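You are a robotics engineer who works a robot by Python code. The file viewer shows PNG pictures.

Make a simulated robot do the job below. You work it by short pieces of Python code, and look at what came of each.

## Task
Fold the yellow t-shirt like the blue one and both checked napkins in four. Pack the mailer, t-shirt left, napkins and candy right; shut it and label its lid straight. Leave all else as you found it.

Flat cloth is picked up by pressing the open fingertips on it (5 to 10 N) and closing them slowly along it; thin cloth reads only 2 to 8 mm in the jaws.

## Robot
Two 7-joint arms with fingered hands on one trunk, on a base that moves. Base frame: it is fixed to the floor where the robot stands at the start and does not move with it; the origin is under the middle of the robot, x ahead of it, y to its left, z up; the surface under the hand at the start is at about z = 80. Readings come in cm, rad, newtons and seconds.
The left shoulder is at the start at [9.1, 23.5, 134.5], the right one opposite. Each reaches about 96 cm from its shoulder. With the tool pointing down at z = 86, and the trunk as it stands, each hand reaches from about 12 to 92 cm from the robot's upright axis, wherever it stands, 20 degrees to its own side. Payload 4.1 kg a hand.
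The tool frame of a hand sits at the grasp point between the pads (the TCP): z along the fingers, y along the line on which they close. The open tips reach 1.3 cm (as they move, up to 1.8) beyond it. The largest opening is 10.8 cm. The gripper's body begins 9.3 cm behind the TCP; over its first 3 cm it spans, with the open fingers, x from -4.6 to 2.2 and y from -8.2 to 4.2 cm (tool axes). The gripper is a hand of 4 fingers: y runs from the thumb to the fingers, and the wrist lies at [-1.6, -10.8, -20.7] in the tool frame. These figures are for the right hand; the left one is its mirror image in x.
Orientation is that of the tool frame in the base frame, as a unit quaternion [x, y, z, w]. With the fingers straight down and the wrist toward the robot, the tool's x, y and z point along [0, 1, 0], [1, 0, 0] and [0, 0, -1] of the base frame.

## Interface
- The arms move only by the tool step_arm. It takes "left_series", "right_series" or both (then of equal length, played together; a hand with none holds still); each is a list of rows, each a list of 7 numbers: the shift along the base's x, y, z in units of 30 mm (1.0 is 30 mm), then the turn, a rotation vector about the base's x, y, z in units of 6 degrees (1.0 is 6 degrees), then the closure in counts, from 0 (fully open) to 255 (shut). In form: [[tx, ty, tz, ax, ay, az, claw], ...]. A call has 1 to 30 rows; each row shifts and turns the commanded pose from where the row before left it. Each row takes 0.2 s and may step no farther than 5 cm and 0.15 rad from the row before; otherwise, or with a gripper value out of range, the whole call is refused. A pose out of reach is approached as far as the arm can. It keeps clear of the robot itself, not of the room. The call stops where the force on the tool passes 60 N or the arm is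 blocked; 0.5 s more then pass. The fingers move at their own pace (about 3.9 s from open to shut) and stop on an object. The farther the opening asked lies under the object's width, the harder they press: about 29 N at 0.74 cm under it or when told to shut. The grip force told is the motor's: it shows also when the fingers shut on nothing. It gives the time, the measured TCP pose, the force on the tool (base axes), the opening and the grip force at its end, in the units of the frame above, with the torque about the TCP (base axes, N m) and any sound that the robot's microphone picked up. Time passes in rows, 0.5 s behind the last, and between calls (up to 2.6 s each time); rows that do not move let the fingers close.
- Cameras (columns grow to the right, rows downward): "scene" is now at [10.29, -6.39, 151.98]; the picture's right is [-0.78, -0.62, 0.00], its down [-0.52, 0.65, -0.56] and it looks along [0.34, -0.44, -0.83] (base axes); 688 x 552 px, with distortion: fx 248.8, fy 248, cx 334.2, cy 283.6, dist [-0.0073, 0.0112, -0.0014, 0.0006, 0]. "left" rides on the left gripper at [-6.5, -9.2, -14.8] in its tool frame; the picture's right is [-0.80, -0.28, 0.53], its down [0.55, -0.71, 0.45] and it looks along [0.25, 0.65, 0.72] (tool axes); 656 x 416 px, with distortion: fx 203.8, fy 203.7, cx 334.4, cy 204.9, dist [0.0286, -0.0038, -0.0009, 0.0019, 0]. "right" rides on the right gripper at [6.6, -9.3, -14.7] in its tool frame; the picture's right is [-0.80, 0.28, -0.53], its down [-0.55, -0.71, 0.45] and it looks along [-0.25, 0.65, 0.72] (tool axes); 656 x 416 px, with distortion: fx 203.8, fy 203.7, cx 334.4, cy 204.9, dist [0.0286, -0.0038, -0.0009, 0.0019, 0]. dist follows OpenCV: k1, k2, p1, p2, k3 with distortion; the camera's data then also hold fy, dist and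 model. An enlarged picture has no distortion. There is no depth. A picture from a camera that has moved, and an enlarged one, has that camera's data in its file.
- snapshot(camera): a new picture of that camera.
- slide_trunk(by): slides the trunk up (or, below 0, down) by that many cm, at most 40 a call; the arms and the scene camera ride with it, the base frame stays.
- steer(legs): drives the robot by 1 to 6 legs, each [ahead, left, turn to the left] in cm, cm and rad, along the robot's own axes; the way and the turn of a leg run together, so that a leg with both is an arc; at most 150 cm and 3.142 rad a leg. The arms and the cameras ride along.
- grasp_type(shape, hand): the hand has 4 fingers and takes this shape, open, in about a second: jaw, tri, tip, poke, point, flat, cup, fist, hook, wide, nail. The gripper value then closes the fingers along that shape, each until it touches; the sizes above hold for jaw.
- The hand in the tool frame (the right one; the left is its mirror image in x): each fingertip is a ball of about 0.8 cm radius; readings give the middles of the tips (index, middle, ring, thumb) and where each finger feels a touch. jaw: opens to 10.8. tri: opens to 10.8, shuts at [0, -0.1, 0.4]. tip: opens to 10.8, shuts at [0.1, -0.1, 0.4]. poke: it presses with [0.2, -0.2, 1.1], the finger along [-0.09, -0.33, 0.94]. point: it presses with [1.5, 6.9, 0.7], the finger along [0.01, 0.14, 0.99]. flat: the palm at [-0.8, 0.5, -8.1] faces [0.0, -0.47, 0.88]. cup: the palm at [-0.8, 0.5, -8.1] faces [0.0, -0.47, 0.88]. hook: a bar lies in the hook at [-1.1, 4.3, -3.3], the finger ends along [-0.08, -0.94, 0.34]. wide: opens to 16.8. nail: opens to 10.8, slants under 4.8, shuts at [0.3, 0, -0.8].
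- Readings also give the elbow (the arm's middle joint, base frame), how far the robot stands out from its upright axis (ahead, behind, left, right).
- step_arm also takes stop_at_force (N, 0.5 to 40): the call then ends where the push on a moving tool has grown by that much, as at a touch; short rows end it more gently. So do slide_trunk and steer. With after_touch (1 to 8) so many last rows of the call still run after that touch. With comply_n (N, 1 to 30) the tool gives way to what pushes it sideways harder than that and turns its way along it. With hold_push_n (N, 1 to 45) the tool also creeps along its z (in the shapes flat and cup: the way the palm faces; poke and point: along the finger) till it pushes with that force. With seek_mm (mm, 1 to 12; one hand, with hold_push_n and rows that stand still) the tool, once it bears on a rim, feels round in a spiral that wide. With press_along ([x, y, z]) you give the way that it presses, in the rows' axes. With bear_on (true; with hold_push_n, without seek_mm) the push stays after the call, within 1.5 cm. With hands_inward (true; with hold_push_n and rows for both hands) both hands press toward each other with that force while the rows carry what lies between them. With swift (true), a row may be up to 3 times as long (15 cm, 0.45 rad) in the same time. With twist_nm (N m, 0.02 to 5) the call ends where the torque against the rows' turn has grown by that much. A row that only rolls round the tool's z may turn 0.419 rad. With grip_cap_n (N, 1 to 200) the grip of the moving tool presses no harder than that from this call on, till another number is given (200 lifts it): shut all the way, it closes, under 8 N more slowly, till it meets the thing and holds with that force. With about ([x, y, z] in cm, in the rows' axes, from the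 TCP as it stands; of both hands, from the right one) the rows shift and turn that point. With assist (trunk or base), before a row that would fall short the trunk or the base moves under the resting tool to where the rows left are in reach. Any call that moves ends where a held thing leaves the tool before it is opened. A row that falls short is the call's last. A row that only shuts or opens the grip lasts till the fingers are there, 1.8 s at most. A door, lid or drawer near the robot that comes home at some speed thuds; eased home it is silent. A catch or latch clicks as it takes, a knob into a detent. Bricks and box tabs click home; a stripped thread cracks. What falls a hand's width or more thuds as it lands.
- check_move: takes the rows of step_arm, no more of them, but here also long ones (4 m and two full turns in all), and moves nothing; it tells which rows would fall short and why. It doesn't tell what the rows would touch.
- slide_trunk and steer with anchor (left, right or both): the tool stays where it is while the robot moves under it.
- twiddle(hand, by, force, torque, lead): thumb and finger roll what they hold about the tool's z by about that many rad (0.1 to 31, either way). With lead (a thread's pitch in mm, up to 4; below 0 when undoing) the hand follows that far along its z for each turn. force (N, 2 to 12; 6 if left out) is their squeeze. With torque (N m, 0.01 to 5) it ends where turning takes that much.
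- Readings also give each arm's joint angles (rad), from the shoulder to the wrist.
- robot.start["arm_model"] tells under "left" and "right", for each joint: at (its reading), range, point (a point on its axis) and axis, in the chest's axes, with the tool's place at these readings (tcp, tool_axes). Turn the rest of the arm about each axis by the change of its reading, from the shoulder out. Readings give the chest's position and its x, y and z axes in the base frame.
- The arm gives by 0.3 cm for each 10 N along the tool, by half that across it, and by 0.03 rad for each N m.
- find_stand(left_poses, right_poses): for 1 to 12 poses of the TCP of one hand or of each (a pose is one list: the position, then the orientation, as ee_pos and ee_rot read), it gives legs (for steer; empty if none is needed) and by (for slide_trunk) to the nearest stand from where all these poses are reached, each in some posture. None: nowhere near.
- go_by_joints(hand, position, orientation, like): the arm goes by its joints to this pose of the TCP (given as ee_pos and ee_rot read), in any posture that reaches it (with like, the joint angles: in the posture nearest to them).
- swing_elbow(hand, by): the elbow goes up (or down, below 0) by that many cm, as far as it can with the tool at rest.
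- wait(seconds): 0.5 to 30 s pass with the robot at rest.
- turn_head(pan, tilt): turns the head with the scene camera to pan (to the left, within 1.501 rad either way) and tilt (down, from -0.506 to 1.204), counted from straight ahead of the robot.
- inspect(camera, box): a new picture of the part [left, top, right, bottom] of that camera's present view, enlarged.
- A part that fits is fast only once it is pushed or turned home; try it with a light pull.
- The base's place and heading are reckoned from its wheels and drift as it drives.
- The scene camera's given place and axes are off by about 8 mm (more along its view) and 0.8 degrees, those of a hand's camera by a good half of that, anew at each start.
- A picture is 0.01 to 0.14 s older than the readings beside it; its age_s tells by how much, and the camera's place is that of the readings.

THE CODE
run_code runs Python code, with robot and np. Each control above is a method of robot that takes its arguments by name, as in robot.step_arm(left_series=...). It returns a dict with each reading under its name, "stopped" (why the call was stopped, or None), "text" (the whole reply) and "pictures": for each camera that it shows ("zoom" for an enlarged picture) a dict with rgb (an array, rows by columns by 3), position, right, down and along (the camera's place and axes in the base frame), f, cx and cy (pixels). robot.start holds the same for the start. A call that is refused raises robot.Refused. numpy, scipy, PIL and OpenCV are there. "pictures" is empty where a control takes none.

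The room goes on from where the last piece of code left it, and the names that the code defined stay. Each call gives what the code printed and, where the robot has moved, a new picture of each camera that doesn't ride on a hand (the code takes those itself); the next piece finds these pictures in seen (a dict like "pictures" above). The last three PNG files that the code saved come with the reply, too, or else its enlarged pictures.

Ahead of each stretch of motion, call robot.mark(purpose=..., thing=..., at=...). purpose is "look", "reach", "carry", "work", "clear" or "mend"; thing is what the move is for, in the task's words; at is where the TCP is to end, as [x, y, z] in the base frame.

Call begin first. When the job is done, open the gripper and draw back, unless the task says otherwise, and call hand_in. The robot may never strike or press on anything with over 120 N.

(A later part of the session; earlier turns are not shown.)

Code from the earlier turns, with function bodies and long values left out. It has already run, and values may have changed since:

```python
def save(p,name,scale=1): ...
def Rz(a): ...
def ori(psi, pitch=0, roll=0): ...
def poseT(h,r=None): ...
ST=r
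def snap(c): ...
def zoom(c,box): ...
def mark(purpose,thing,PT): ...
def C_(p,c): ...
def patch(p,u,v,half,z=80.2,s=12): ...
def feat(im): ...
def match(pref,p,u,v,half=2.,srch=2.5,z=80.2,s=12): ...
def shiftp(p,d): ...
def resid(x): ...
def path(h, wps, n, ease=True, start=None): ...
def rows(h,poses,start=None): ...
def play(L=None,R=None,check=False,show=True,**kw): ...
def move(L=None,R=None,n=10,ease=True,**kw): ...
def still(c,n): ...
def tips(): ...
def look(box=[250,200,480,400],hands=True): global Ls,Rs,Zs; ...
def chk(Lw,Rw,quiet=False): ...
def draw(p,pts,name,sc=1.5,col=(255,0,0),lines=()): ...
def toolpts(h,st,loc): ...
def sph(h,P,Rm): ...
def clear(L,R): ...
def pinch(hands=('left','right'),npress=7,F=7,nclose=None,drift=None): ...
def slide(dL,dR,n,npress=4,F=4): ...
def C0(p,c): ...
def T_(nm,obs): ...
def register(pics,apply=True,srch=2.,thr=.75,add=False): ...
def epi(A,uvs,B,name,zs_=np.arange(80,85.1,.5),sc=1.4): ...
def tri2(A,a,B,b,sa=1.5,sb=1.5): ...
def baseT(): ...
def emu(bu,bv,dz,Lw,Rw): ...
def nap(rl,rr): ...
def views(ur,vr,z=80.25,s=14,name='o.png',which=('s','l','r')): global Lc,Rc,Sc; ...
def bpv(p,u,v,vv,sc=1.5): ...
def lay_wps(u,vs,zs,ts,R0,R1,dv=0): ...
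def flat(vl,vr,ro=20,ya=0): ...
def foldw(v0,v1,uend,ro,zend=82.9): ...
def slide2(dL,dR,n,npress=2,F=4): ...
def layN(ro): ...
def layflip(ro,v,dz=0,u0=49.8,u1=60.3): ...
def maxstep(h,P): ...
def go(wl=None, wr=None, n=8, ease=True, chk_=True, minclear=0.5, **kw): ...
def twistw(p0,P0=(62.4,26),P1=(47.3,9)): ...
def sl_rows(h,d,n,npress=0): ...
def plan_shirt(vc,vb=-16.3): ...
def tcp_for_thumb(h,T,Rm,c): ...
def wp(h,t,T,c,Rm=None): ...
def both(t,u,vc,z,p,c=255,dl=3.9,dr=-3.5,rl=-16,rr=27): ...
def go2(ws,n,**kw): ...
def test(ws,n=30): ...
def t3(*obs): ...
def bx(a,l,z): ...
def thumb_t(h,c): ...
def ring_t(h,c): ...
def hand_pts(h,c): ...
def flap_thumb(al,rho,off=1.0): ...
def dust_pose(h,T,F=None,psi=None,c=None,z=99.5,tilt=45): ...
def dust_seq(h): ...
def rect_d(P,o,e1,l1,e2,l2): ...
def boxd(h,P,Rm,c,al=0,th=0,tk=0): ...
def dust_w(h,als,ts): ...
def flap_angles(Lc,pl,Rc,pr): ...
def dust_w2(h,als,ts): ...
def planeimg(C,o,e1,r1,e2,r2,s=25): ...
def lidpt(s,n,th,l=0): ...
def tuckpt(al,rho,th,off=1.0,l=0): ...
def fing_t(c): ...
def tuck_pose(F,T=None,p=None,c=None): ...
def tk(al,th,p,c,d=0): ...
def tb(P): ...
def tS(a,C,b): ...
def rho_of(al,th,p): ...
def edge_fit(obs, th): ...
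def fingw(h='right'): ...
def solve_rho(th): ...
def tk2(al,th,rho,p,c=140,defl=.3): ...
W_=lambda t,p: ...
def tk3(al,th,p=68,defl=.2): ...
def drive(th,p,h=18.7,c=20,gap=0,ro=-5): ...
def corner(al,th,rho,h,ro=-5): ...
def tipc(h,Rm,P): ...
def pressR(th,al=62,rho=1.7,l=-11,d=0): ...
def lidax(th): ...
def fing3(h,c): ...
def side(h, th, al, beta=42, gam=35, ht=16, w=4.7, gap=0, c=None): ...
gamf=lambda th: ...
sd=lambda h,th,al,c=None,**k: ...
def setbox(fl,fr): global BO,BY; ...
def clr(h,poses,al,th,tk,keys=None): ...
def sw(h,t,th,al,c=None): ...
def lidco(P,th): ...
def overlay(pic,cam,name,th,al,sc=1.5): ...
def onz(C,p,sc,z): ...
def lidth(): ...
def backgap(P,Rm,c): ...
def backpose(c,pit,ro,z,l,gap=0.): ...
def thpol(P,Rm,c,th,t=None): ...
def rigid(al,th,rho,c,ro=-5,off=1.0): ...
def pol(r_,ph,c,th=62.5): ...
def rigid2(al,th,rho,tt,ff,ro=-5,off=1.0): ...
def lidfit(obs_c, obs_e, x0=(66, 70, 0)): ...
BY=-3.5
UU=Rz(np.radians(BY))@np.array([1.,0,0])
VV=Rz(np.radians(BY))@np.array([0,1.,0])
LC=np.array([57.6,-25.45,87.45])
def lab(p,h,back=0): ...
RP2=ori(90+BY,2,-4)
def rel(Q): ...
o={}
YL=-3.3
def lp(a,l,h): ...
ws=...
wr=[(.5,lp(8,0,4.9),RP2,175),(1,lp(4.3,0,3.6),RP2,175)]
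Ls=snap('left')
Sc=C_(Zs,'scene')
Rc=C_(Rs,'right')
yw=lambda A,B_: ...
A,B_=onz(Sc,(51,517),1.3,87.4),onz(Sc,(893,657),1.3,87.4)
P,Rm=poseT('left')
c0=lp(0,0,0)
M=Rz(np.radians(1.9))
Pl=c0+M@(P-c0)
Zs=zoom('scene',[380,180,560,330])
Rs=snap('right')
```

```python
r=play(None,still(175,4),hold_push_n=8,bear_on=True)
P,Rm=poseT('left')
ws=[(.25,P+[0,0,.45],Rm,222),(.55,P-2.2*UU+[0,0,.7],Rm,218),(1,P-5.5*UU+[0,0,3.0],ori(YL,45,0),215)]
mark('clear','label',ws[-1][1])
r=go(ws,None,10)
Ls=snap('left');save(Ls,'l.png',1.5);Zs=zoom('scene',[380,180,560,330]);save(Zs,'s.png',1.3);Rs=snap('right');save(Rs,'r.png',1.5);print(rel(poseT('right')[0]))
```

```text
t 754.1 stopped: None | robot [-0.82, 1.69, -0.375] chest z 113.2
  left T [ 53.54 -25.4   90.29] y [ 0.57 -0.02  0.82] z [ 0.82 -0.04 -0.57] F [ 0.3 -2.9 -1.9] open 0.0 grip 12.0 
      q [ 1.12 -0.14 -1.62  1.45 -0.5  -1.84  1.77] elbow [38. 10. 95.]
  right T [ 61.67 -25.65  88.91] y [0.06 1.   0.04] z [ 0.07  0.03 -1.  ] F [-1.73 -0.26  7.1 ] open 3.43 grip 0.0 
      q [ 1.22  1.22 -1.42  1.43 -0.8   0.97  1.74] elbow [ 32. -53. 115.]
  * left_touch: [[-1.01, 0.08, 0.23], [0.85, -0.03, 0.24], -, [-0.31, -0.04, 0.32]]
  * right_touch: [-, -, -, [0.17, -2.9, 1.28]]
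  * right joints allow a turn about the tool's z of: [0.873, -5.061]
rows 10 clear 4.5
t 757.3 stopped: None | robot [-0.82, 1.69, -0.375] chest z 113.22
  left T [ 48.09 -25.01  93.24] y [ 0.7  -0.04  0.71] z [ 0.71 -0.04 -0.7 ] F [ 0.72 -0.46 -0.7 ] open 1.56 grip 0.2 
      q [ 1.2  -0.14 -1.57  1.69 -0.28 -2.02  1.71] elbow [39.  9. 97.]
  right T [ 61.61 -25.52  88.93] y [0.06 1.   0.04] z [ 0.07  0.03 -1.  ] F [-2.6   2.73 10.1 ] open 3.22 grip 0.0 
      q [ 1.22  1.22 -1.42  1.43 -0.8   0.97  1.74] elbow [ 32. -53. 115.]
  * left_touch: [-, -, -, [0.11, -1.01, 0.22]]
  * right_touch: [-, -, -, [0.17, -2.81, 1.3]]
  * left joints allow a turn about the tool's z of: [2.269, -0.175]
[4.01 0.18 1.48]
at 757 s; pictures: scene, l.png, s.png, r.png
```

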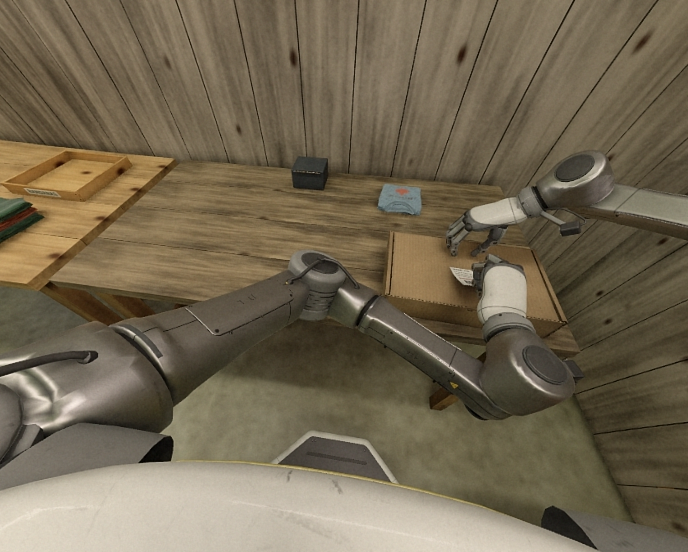

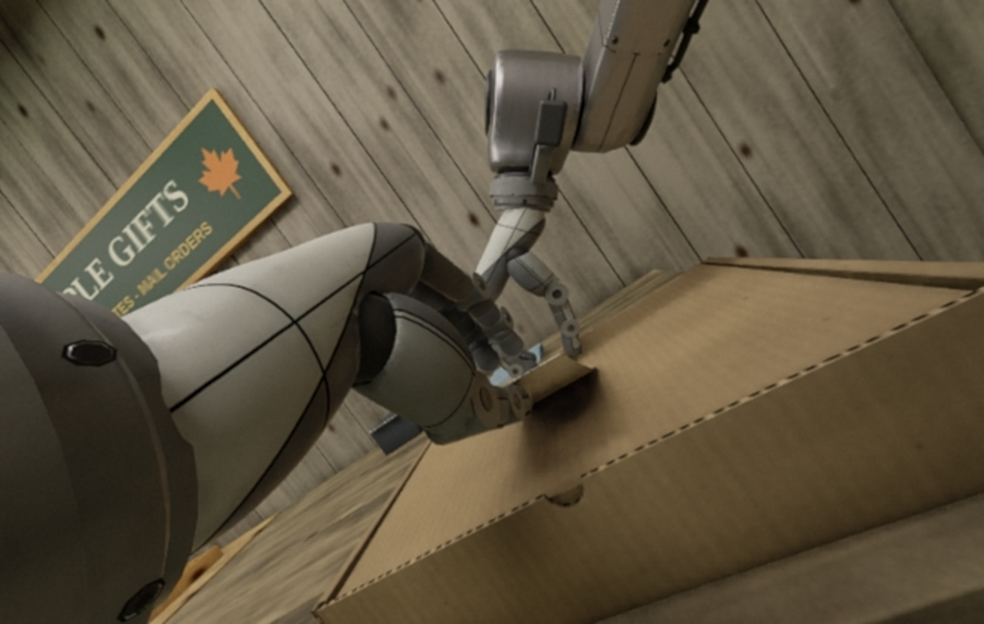

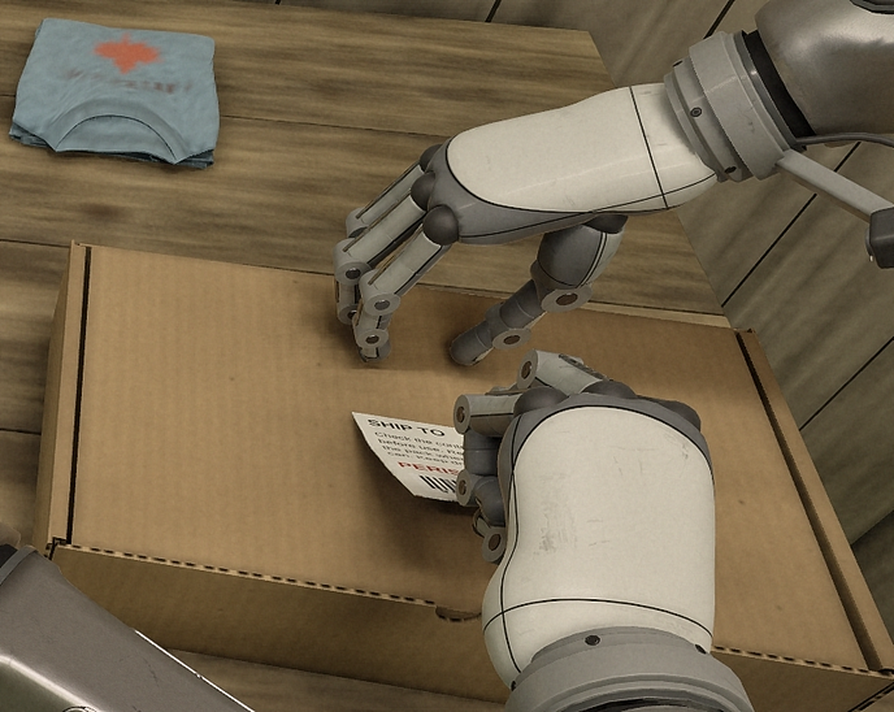

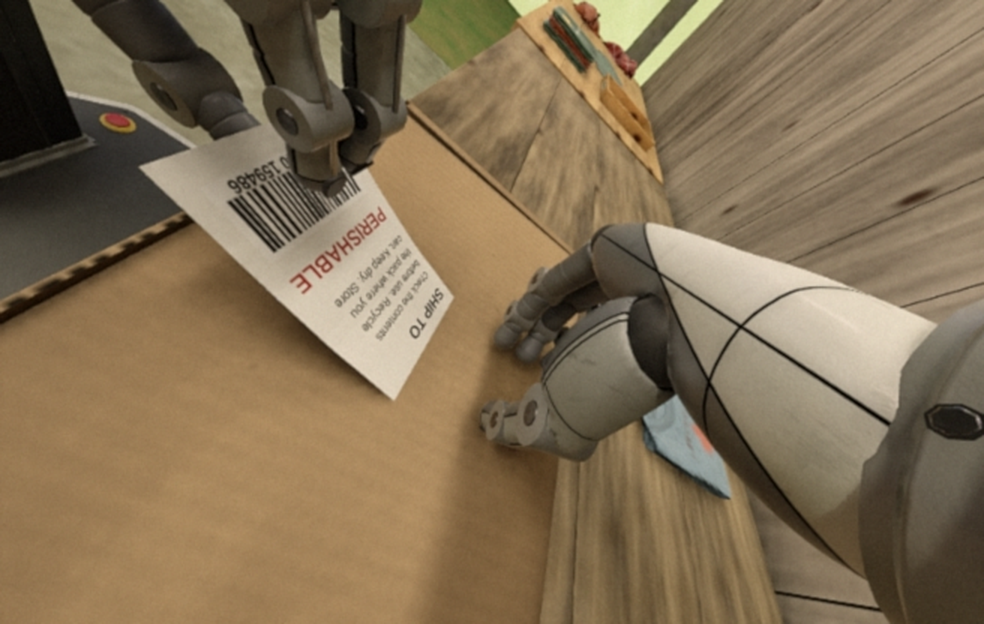

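```python
Zl=zoom('left',[295,205,425,305]);save(Zl,'z.png',1.3)
Lc=C_(Ls,'left');Sc=C_(Zs,'scene');Rc=C_(Rs,'right');P,Rm=poseT('left')
for nm,a,b in[('near R',(560,353),(139,166)),('far R',(596,368),(394,400))]:
    Q,e=tri2(Lc,a,Rc,b,1.5,1.5);print(nm,rel(Q),e,np.round((Q-P)@Rm,2))
Q,e=tri2(Sc,(352,412),Rc,(454,298),1.3,1.5);print('far L',rel(Q),e,np.round((Q-P)@Rm,2))
print([rel(onz(Sc,p,1.3,87.45)) for p in[(47,541),(73,242),(755,333)]])
print(ST['left_fingertips'],ST['left_touch'])
print(r['text'])
```

```text
near R [-10.9   -3.73   5.39] [0. 0.] [-3.59 -1.26 -0.7 ]
far R [-0.85 -3.67 -0.12] [0.04 0.04] [-3.55  1.89 10.32]
far L [-0.8   3.85 -0.09] [0.05 0.05] [ 3.97  1.97 10.34]
[array([-12.7 ,  18.84,   0.  ]), array([ 9.63, 19.07,  0.  ]), array([ 10.  , -18.64,   0.  ])]
[[-0.97, 1.59, 0.46], [1.05, 1.59, 0.33], [2.68, -0.84, -5.91], [0.11, -1.79, 0.4]] [None, None, None, [0.11, -1.01, 0.22]]
t: 757.3
left_ee_pos: [35.34, -40.45, 93.24]
left_ee_rot: [0.779, 0.495, 0.206, 0.325]
left_ft_force: [0.5, -0.7, -0.7]
left_wrist_torque: [-0.05, 0.07, -0.03]
left_opening: 1.56
left_finger_force: 0.2
left_shape: tri
left_fingertips: [[-0.97, 1.59, 0.46], [1.05, 1.59, 0.33], [2.68, -0.84, -5.91], [0.11, -1.79, 0.4]]
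left_touch: [-, -, -, [0.11, -1.01, 0.22]]
left_joint angles: [1.204, -0.145, -1.569, 1.686, -0.283, -2.016, 1.714]
left_elbow: [39.2, -5.4, 97.5]
right_ee_pos: [47.71, -45.95, 88.93]
right_ee_rot: [0.219, 0.975, 0.01, 0.037]
right_ft_force: [-1.4, 3.5, 10.1]
right_still pressing with: 8
right_wrist_torque: [-0.35, -0.01, -0.17]
right_opening: 3.22
right_finger_force: 0.0
right_shape: jaw
right_fingertips: [[0.8, 2.48, 0.4], [-0.94, 2.57, 0.39], [-2.67, 2.48, 0.04], [-0.15, -2.4, 0.37]]
right_touch: [-, -, -, [0.17, -2.81, 1.3]]
right_joint angles: [1.222, 1.216, -1.422, 1.428, -0.799, 0.969, 1.74]
right_elbow: [10.1, -60.3, 115.0]
left joints allow a turn about the tool's z of: [2.269, -0.175]
trunk travel left (down, up): [-63.9, 30.1]
robot x, y, heading: [-0.82, 1.69, -0.375]
stands out: [68.0, 29.0, 32.0, 61.0]
chest position: [-0.94, 1.21, 113.22]
chest axes: [[0.9286, -0.3712, -0.0027], [0.3712, 0.9286, 0.0016], [0.0019, -0.0025, 1.0]]
head pan, tilt: [0.15, 0.901]
at 757 s; pictures: z.png
```

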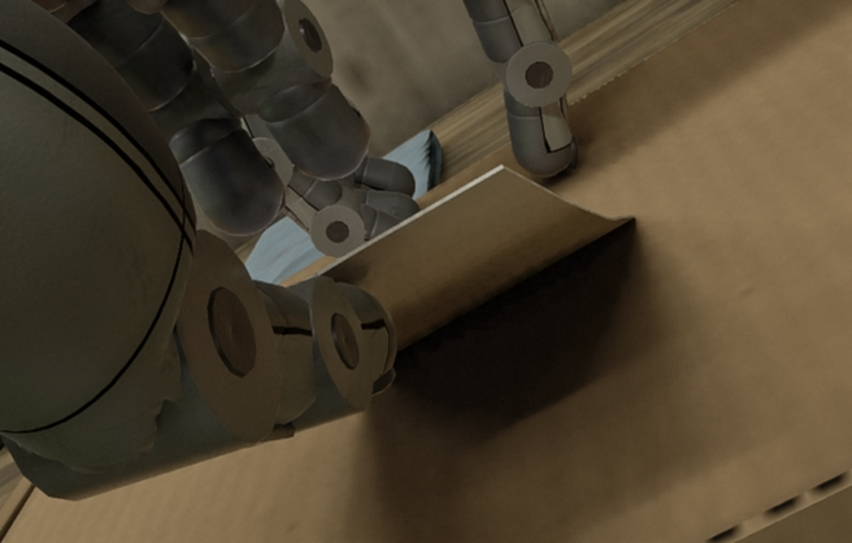

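```python
P,Rm=poseT('left');Pr,Rr=poseT('right')
mark('mend','label',lp(-4.2,0,7.9))
ws=[(.3,P+[0,0,.1]+.3*UU,ori(YL,47,0),255),(.42,P+[0,0,.4]+.4*UU,ori(YL,50,0),255),(.75,lp(-6.8,0,7.9),ori(YL,63,-1),255),(1,lp(-4.2,0,7.9),ori(YL,69,-1),255)]
RP2=ori(90+BY,-1,-4)
wr=[(.3,Pr+[0,0,1.8],Rr,175),(1,lp(8.5,0,4.6),RP2,178)]
r=go(ws,wr,14,ease=False)
Ls=snap('left');save(Ls,'l.png',1.5);Zs=zoom('scene',[380,180,580,345]);save(Zs,'s.png',1.3);Rs=snap('right');save(Rs,'r.png',1.5)
```

```text
rows 14 clear 8.8
t 760.6 stopped: None | robot [-0.82, 1.69, -0.375] chest z 113.22
  left T [ 53.48 -25.25  95.33] y [ 0.36 -0.02  0.93] z [ 0.93 -0.07 -0.36] F [-2.51 -3.7  -1.4 ] open 0.6 grip 12.1 
      q [ 1.25 -0.11 -1.72  1.46 -0.57 -1.92  1.84] elbow [40. 10. 99.]
  right T [ 66.07 -26.08  91.61] y [ 0.06  1.   -0.01] z [ 0.07 -0.02 -1.  ] F [-1.8  -0.61 -0.4 ] open 3.43 grip 0.1 
      q [ 1.32  1.13 -1.44  1.25 -0.81  1.08  1.75] elbow [ 35. -50. 116.]
  * left_touch: [[-0.82, 0.37, 0.26], [0.97, 0.29, 0.2], -, [-0.16, 0.24, 0.27]]
  * left joints allow a turn about the tool's z of: [2.094, -0.349]
  * right joints allow a turn about the tool's z of: [0.873, -5.061]
at 761 s; pictures: scene, l.png, s.png, r.png
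```

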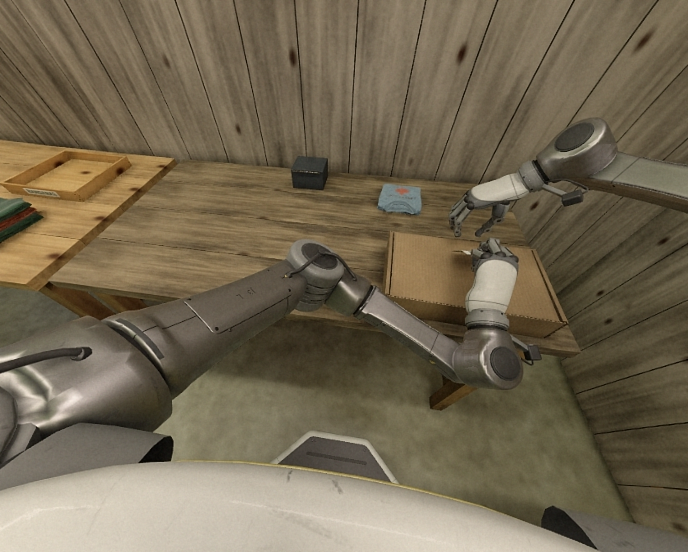

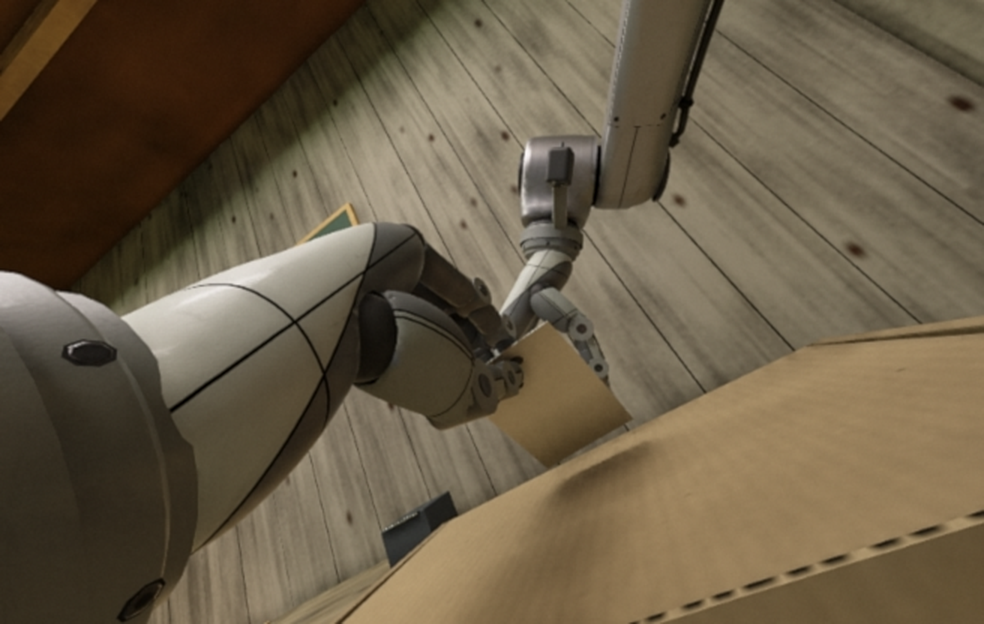

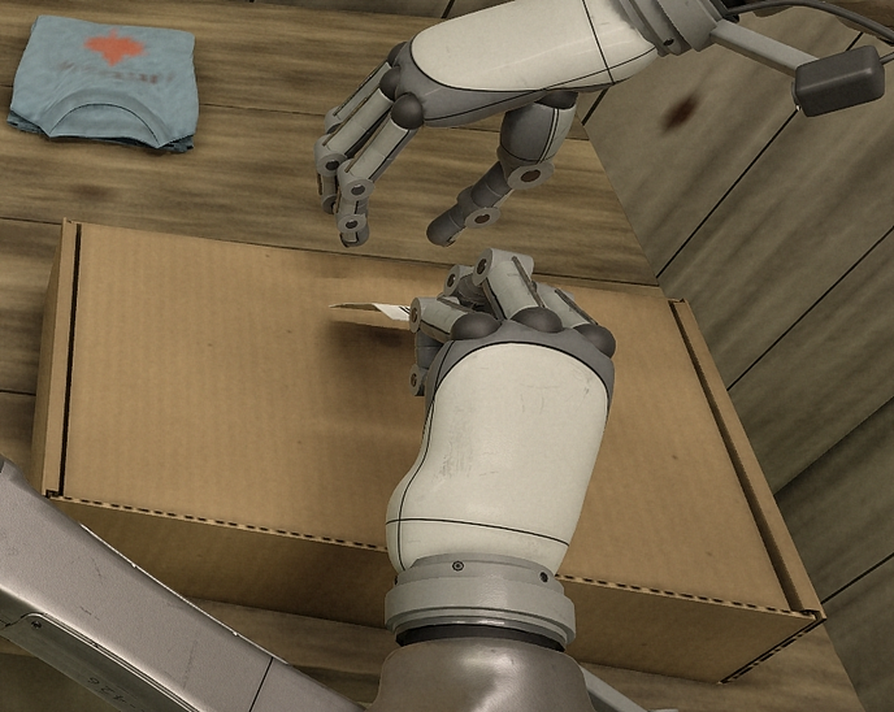

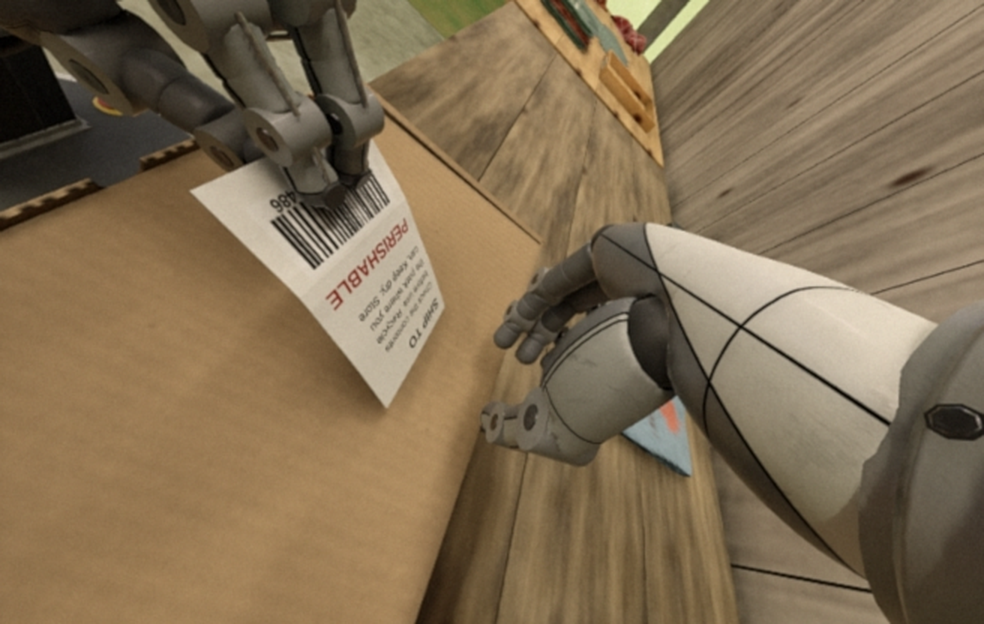

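```python
Lc=C_(Ls,'left');Sc=C_(Zs,'scene');Rc=C_(Rs,'right');P,Rm=poseT('left')
cor=[onz(Sc,p,1.3,87.43) for p in[(42,492),(827,615),(686,300),(64,218)]];print([rel(c) for c in cor],yw(cor[0],cor[1]),yw(cor[3],cor[2]))
for nm,a,b in[('near R',(547,322),(190,190)),('far R',(633,419),(386,407)),('far L',(549,468),(444,304))]:
    Q,e=tri2(Lc,a,Rc,b,1.5,1.5);o[nm]=Q;print(nm,rel(Q),e,np.round((Q-P)@Rm,2))
Q,e=tri2(Sc,(329,306),Rc,(444,304),1.3,1.5);print('far L',rel(Q),e)
print(ST['left_fingertips'],rel(P))
```

```text
[array([-12.61,  18.77,  -0.02]), array([-11.99, -19.13,  -0.02]), array([ 10.25, -18.69,  -0.02]), array([ 9.84, 19.12, -0.02])] -2.57 -2.88
near R [-5.04 -3.86  8.84] [0.03 0.03] [-3.82  0.54 -1.16]
far R [ 3.66 -4.19  1.6 ] [0.01 0.01] [-4.03 -3.02  9.58]
far L [3.59 3.32 1.26] [0.16 0.16] [ 3.49 -3.34  9.56]
far L [3.54 3.45 1.31] [0.03 0.03]
[[-0.94, 0.93, 0.34], [1.01, 0.9, 0.29], [2.71, -0.45, -7.11], [-0.18, -0.24, 0.15]] [-4.12 -0.05  7.88]
at 761 s; pictures: none, as the robot has not moved
```

```python
LC=lp(-1.13,0,0);BY=-2.7;UU=Rz(np.radians(BY))@np.array([1.,0,0]);VV=Rz(np.radians(BY))@np.array([0,1.,0]);YL=-1.6
RP2=ori(90+BY,-1.5,-3)
ws=[(.27,lp(-2.5,0,6.5),ori(YL,69,0),255),(.63,lp(-3.3,0,4.7),ori(YL,61,0),255),(1,lp(-3.7,0,3.15),ori(YL,53,0),255)]
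wr=[(.5,lp(7.6,0,4.6),RP2,180),(1,lp(3.7,0,2.8),RP2,180)]
mark('carry','label',ws[-1][1])
r=go(ws,wr,10)
Zs=zoom('scene',[380,180,580,345]);save(Zs,'s.png',1.3);Rs=snap('right');save(Rs,'r.png',1.5);Zl=zoom('left',[285,205,425,315]);save(Zl,'z.png',1.3)
```

```text
rows 10 clear 3.9
t 763.1 stopped: None | robot [-0.82, 1.69, -0.375] chest z 113.25
  left T [ 52.76 -25.16  90.58] y [ 0.6  -0.02  0.8 ] z [ 0.8  -0.03 -0.6 ] F [ 0.5   0.09 -2.4 ] open 0.39 grip 11.6 
      q [ 1.14 -0.14 -1.61  1.49 -0.45 -1.88  1.76] elbow [38. 10. 95.]
  right T [ 60.25 -25.6   90.29] y [ 0.04  1.   -0.03] z [ 0.05 -0.03 -1.  ] F [0.02 0.76 0.5 ] open 3.04 grip 0.2 
      q [ 1.28  1.24 -1.45  1.48 -0.86  1.    1.82] elbow [ 32. -53. 117.]
  * left_touch: [[-1.0, 0.25, 0.31], [0.87, 0.36, 0.17], -, [-0.21, 0.31, 0.13]]
  * left joints allow a turn about the tool's z of: [2.269, -0.349]
  * right joints allow a turn about the tool's z of: [0.698, -5.236]
at 763 s; pictures: scene, s.png, r.png, z.png
```

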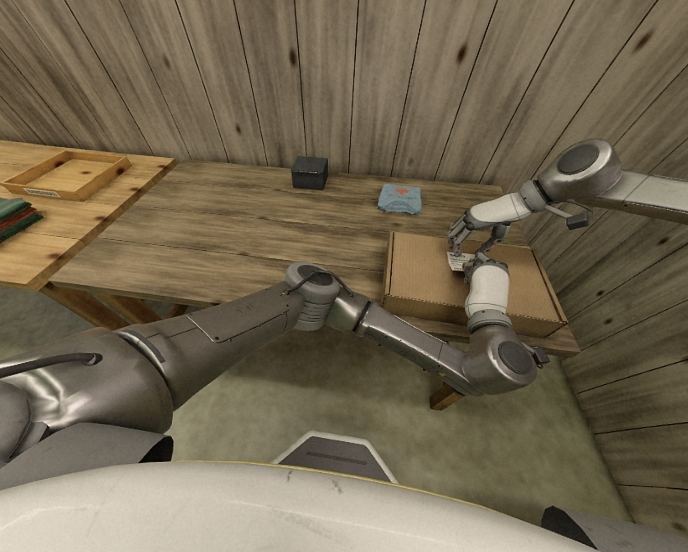

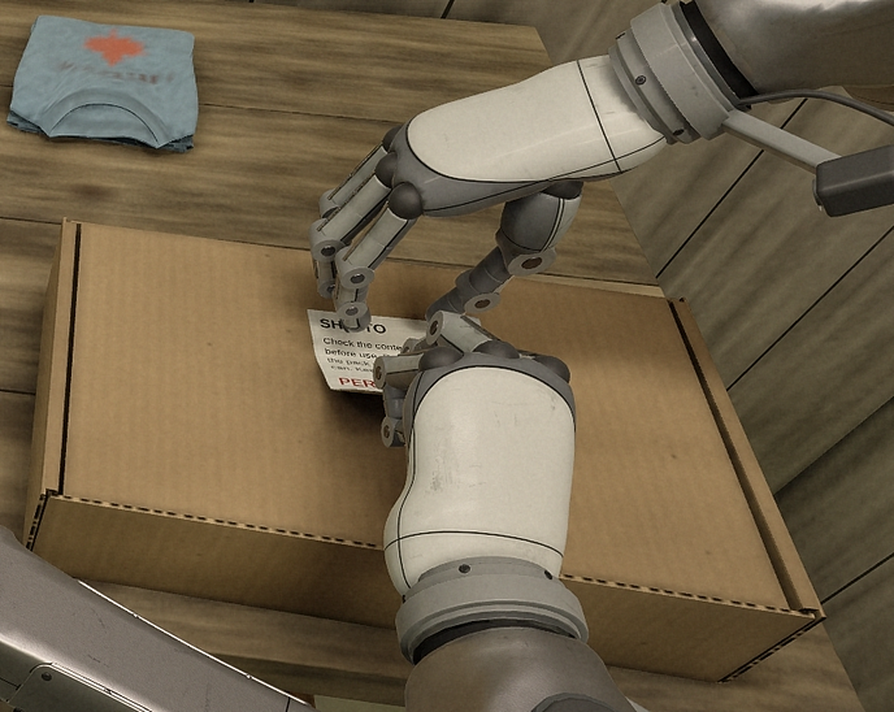

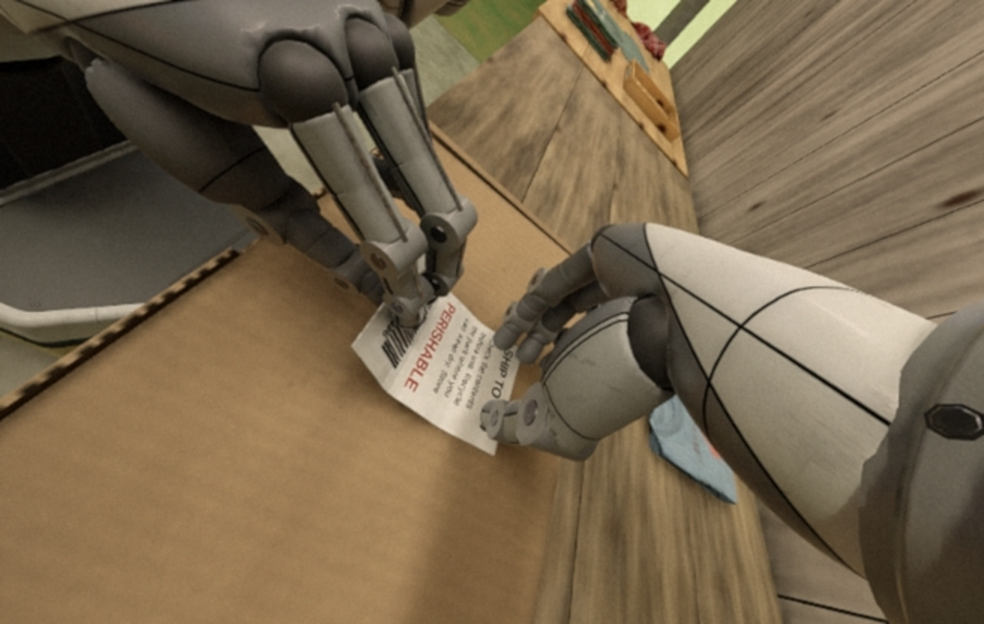

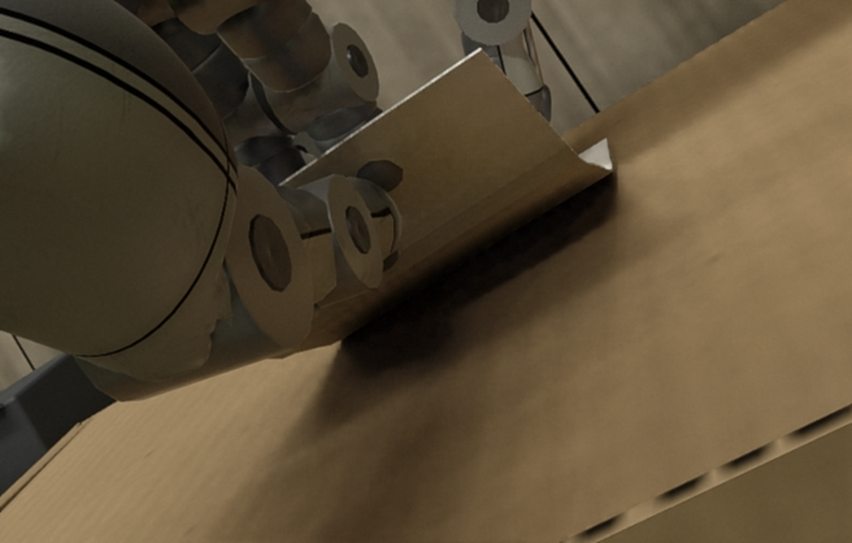

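```python
Sc=C_(Zs,'scene');Rc=C_(Rs,'right')
A=onz(Sc,(307,309),1.3,87.5);B_=onz(Rc,(495,455),1.5,87.5);B2=onz(Sc,(425,320),1.3,87.5);B3=onz(Rc,(520,363),1.5,87.5)
print(rel(A),rel(B_),rel(B2),rel(B3),yw(A,B_),yw(A,B2),yw(B3,B_))
Zr=zoom('right',[220,180,370,320]);save(Zr,'r.png',1.4)
```

```text
[5.62 4.08 0.05] [ 6.11 -3.42  0.05] [ 6.06 -2.82  0.05] [5.79 3.08 0.05] 1.0 0.99 0.05
at 763 s; pictures: r.png
```

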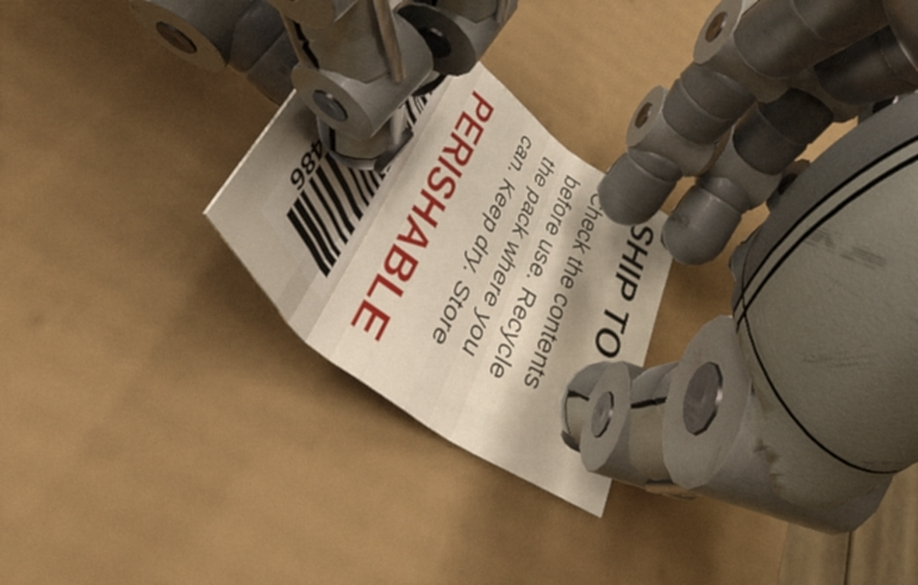

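```python
P,Rm=poseT('left');c0=lp(3.9,.25,0);M=Rz(np.radians(-3.3));Pl=c0+M@(P-c0)
mark('carry','label',Pl)
r=go([(1,Pl,M@Rm,255)],None,4)
Zs=zoom('scene',[430,235,500,291]);save(Zs,'s.png',1.3);Zr=zoom('right',[220,180,370,320]);save(Zr,'r.png',1.4)
```

```text
rows 4 clear 3.9
t 764.4 stopped: None | robot [-0.82, 1.69, -0.375] chest z 113.27
  left T [ 52.83 -24.77  90.58] y [ 0.6  -0.05  0.8 ] z [ 0.8  -0.07 -0.6 ] F [-0.43 -2.43 -1.4 ] open 0.39 grip 12.2 
      q [ 1.14 -0.09 -1.62  1.54 -0.46 -1.84  1.75] elbow [39. 11. 96.]
  right T [ 60.25 -25.6   90.3 ] y [ 0.04  1.   -0.03] z [ 0.05 -0.03 -1.  ] F [-0.06  0.95  0.4 ] open 3.04 grip 0.1 
      q [ 1.28  1.24 -1.45  1.48 -0.86  1.    1.82] elbow [ 32. -53. 117.]
  * left_touch: [[-0.92, 0.42, 0.33], [1.06, 0.17, 0.22], -, [-0.19, 0.2, 0.22]]
  * left joints allow a turn about the tool's z of: [2.269, -0.524]
at 764 s; pictures: scene, s.png, r.png
```

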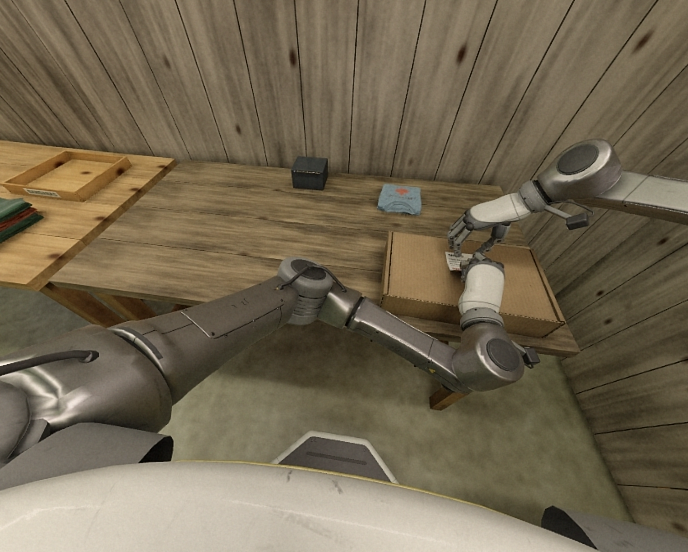

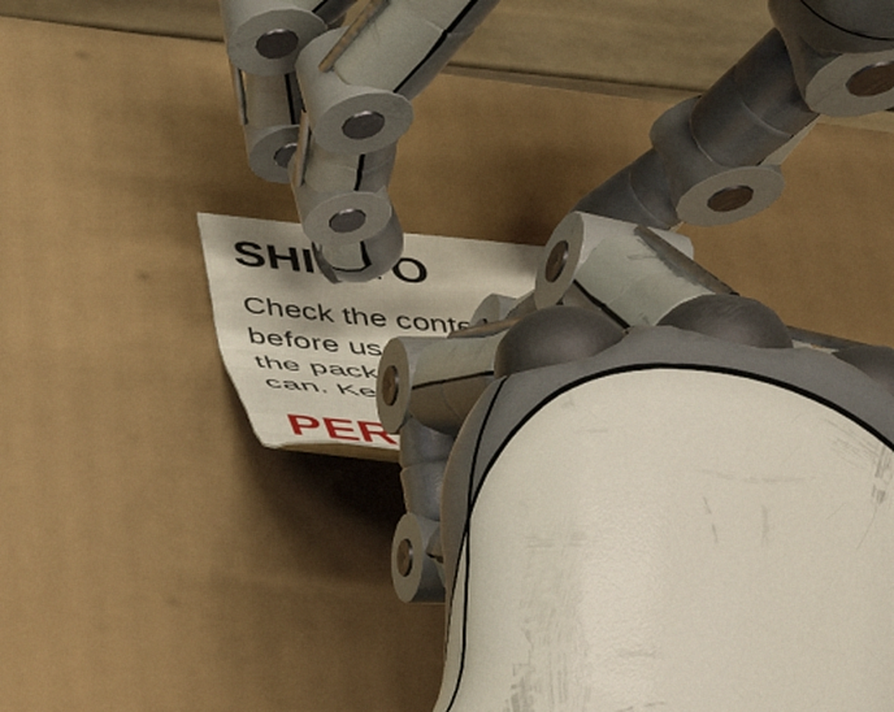

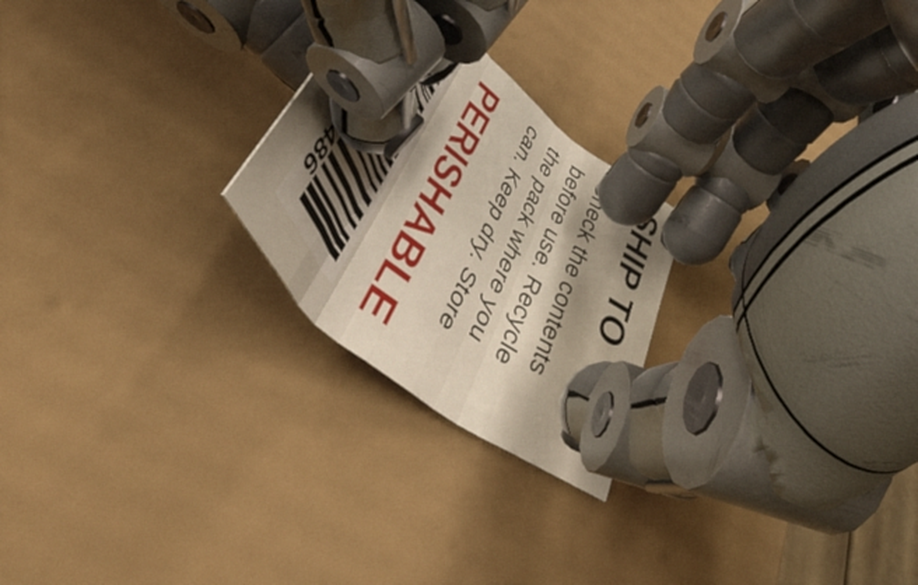

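```python
Sz=C_(Zs,'scene');A,B_=onz(Sz,(197,212),1.3,87.5),onz(Sz,(545,247),1.3,87.5);print('label',rel(A),rel(B_),yw(A,B_))
A,B_=onz(Sz,(0,17),1.3,87.5),onz(Sz,(700,103),1.3,87.5);print('hinge',rel(A),rel(B_),yw(A,B_))
Zs2=zoom('scene',[380,180,580,345]);save(Zs2,'s.png',1.3)
```

```text
label [5.56 4.43 0.05] [ 5.93 -2.47  0.05] 0.35
hinge [10.93  8.15  0.05] [11.1  -6.37  0.05] -2.05
at 764 s; pictures: s.png
```

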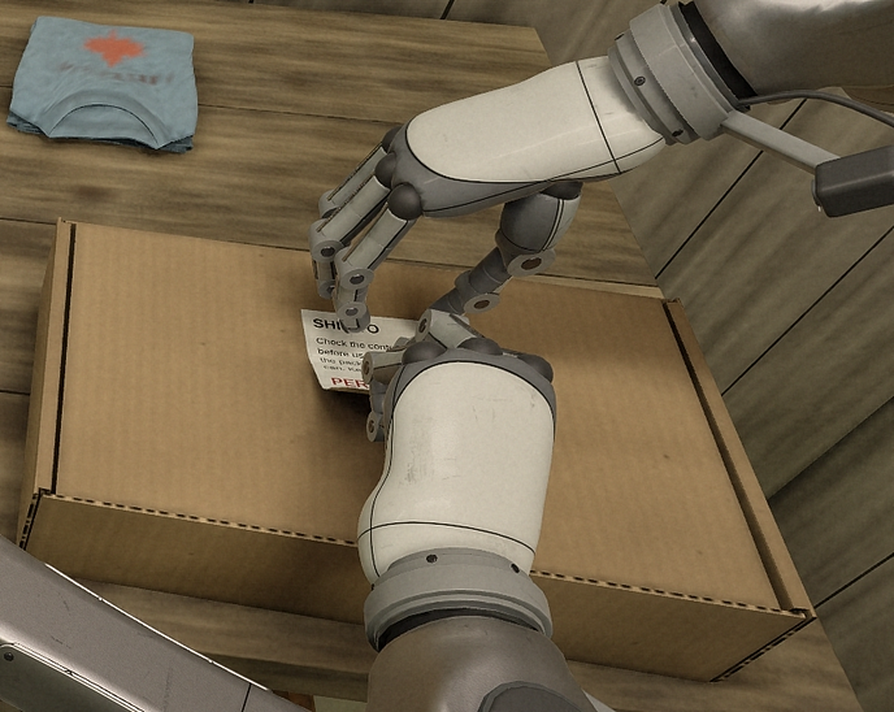

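```python
Sc=C_(Zs2,'scene')
cor=[onz(Sc,p,1.3,87.43) for p in[(37,490),(818,616),(681,301),(59,217)]];print([rel(c) for c in cor],yw(cor[0],cor[1]),yw(cor[3],cor[2]))
def edge_yaw(pic,cam,p0,p1,sc,z,w=6,n=30):
    # sub-pixel edge between two rough pixels, back-projected onto height z
    from scipy.ndimage import map_coordinates,gaussian_filter1d
    g=pic['rgb'].astype(float);g=g[...,2]+g[...,1]
    a=(np.array(p0)+.5)/sc-.5;b=(np.array(p1)+.5)/sc-.5;d=(b-a)/np.linalg.norm(b-a);nn=np.array([-d[1],d[0]]);C=C_(pic,cam);Q=[]
    s=np.linspace(-w,w,8*w+1)
    for t in np.linspace(0,1,n):
        c=a+(b-a)*t;pr=np.mean([map_coordinates(g,[(c+k*d)[1]+s*nn[1],(c+k*d)[0]+s*nn[0]],order=1) for k in(-2,-1,0,1,2)],0)
        gr=np.abs(gaussian_filter1d(pr,3,order=1));i=gr.argmax();Q.append(onz(C,c+s[i]*nn,1,z))
    Q=np.array(Q)[:,:2];m=Q.mean(0);v=np.linalg.svd(Q-m)[2];res=(Q-m)@v[1];k=np.abs(res)<2*res.std()+1e-6;m=Q[k].mean(0);v=np.linalg.svd(Q[k]-m)[2]
    return round(float((np.degrees(np.arctan2(v[0][1],v[0][0]))+45)%90-45),2),round(float(res[k].std()),3)
print('label far a',edge_yaw(Zs,'scene',(205,213),(295,222),1.3,87.5),'b',edge_yaw(Zs,'scene',(410,233),(540,247),1.3,87.5),'left',edge_yaw(Zs,'scene',(199,222),(214,320),1.3,87.5))
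print('hinge',edge_yaw(Zs2,'scene',(90,223),(300,251),1.3,87.5),edge_yaw(Zs2,'scene',(540,281),(650,296),1.3,87.5))
print('R cam right edge',edge_yaw(Zr,'right',(470,431),(598,496),1.4,87.5))
```

```text
[array([-11.11,  19.17,  -0.02]), array([-11.26, -18.6 ,  -0.02]), array([ 11.02, -18.6 ,  -0.02]), array([11.34, 19.27, -0.02])] -2.92 -3.18
label far a (-0.6, 0.004) b (0.62, 0.005) left (-0.76, 0.005)
hinge (-2.74, 0.019) (-12.26, 0.195)
R cam right edge (-0.26, 0.004)
at 764 s; pictures: none, as the robot has not moved
```

```python
LC=lp(0,.3,0);BY=-2.9;UU=Rz(np.radians(BY))@np.array([1.,0,0]);VV=Rz(np.radians(BY))@np.array([0,1.,0])
mark('work','mailer lid (hold)',lp(8.0,0,1.4))
r=go(None,[(.6,lp(7.4,0,2.4),RP2,180),(1,lp(8.0,0,1.5),RP2,180)],5)
r=play(None,still(180,3),hold_push_n=7,bear_on=True)
P,Rm=poseT('left');c0=lp(6.3,.3,0);M=Rz(np.radians(-2.9));Pl=c0+M@(P-c0)
mark('work','label (square)',Pl)
r=go([(1,Pl,M@Rm,255)],None,4)
Zs=zoom('scene',[430,235,500,291]);save(Zs,'s.png',1.3);Zr=zoom('right',[170,170,320,310]);save(Zr,'r.png',1.4);Zs2=zoom('scene',[380,180,580,345]);save(Zs2,'s2.png',1.3)
```

```text
rows 5 clear 5.0
t 765.9 stopped: None | robot [-0.82, 1.69, -0.375] chest z 113.28
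  left T [ 52.83 -24.77  90.57] y [ 0.6  -0.05  0.8 ] z [ 0.79 -0.07 -0.6 ] F [ 0.04 -2.79 -1.6 ] open 0.44 grip 11.9 
      q [ 1.14 -0.09 -1.62  1.54 -0.46 -1.84  1.75] elbow [39. 11. 96.]
  right T [ 64.41 -25.48  88.93] y [ 0.05  1.   -0.03] z [ 0.05 -0.03 -1.  ] F [-0.52  0.76  1.3 ] open 3.04 grip 0.0 
      q [ 1.28  1.14 -1.45  1.3  -0.84  1.04  1.76] elbow [ 35. -50. 115.]
  * left_touch: [[-0.9, 0.49, 0.34], [1.02, 0.16, 0.22], -, [-0.24, 0.23, 0.17]]
  * right_touch: [[1.23, 2.36, 1.37], -, -, -]
  * right joints allow a turn about the tool's z of: [0.873, -5.061]
t 767.0 stopped: None | robot [-0.82, 1.69, -0.375] chest z 113.28
  left T [ 52.8  -24.77  90.57] y [ 0.6  -0.05  0.8 ] z [ 0.8  -0.07 -0.6 ] F [ 0.17 -2.84 -1.5 ] open 0.39 grip 12.3 
      q [ 1.14 -0.1  -1.62  1.54 -0.46 -1.84  1.75] elbow [39. 11. 96.]
  right T [ 64.47 -25.47  88.92] y [ 0.05  1.   -0.02] z [ 0.05 -0.02 -1.  ] F [0.17 0.93 6.5 ] open 2.99 grip 0.0 
      q [ 1.27  1.13 -1.45  1.29 -0.83  1.04  1.75] elbow [ 35. -50. 115.]
  * left_touch: [[-0.85, 0.4, 0.32], [0.94, 0.27, 0.2], -, [-0.22, 0.28, 0.2]]
  * right_touch: [[1.3, 2.33, 1.33], -, -, -]
  * right joints allow a turn about the tool's z of: [0.873, -5.061]
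rows 4 clear 7.8
t 768.3 stopped: None | robot [-0.82, 1.69, -0.375] chest z 113.28
  left T [ 52.78 -24.29  90.65] y [ 0.6  -0.08  0.8 ] z [ 0.79 -0.11 -0.6 ] F [-0.63 -1.65 -1.3 ] open 0.44 grip 12.1 
      q [ 1.14 -0.05 -1.63  1.59 -0.47 -1.8   1.76] elbow [39. 13. 96.]
  right T [ 64.43 -25.49  88.93] y [ 0.05  1.   -0.02] z [ 0.05 -0.02 -1.  ] F [-1.49 -0.06  7.4 ] open 2.96 grip 0.1 
      q [ 1.27  1.13 -1.45  1.29 -0.83  1.05  1.75] elbow [ 35. -50. 115.]
  * left_touch: [[-0.89, 0.28, 0.33], [1.01, 0.24, 0.16], -, [-0.28, 0.24, 0.21]]
  * right_touch: [[1.3, 2.36, 1.29], -, -, -]
  * left joints allow a turn about the tool's z of: [2.094, -0.524]
at 768 s; pictures: scene, s.png, r.png, s2.png
```

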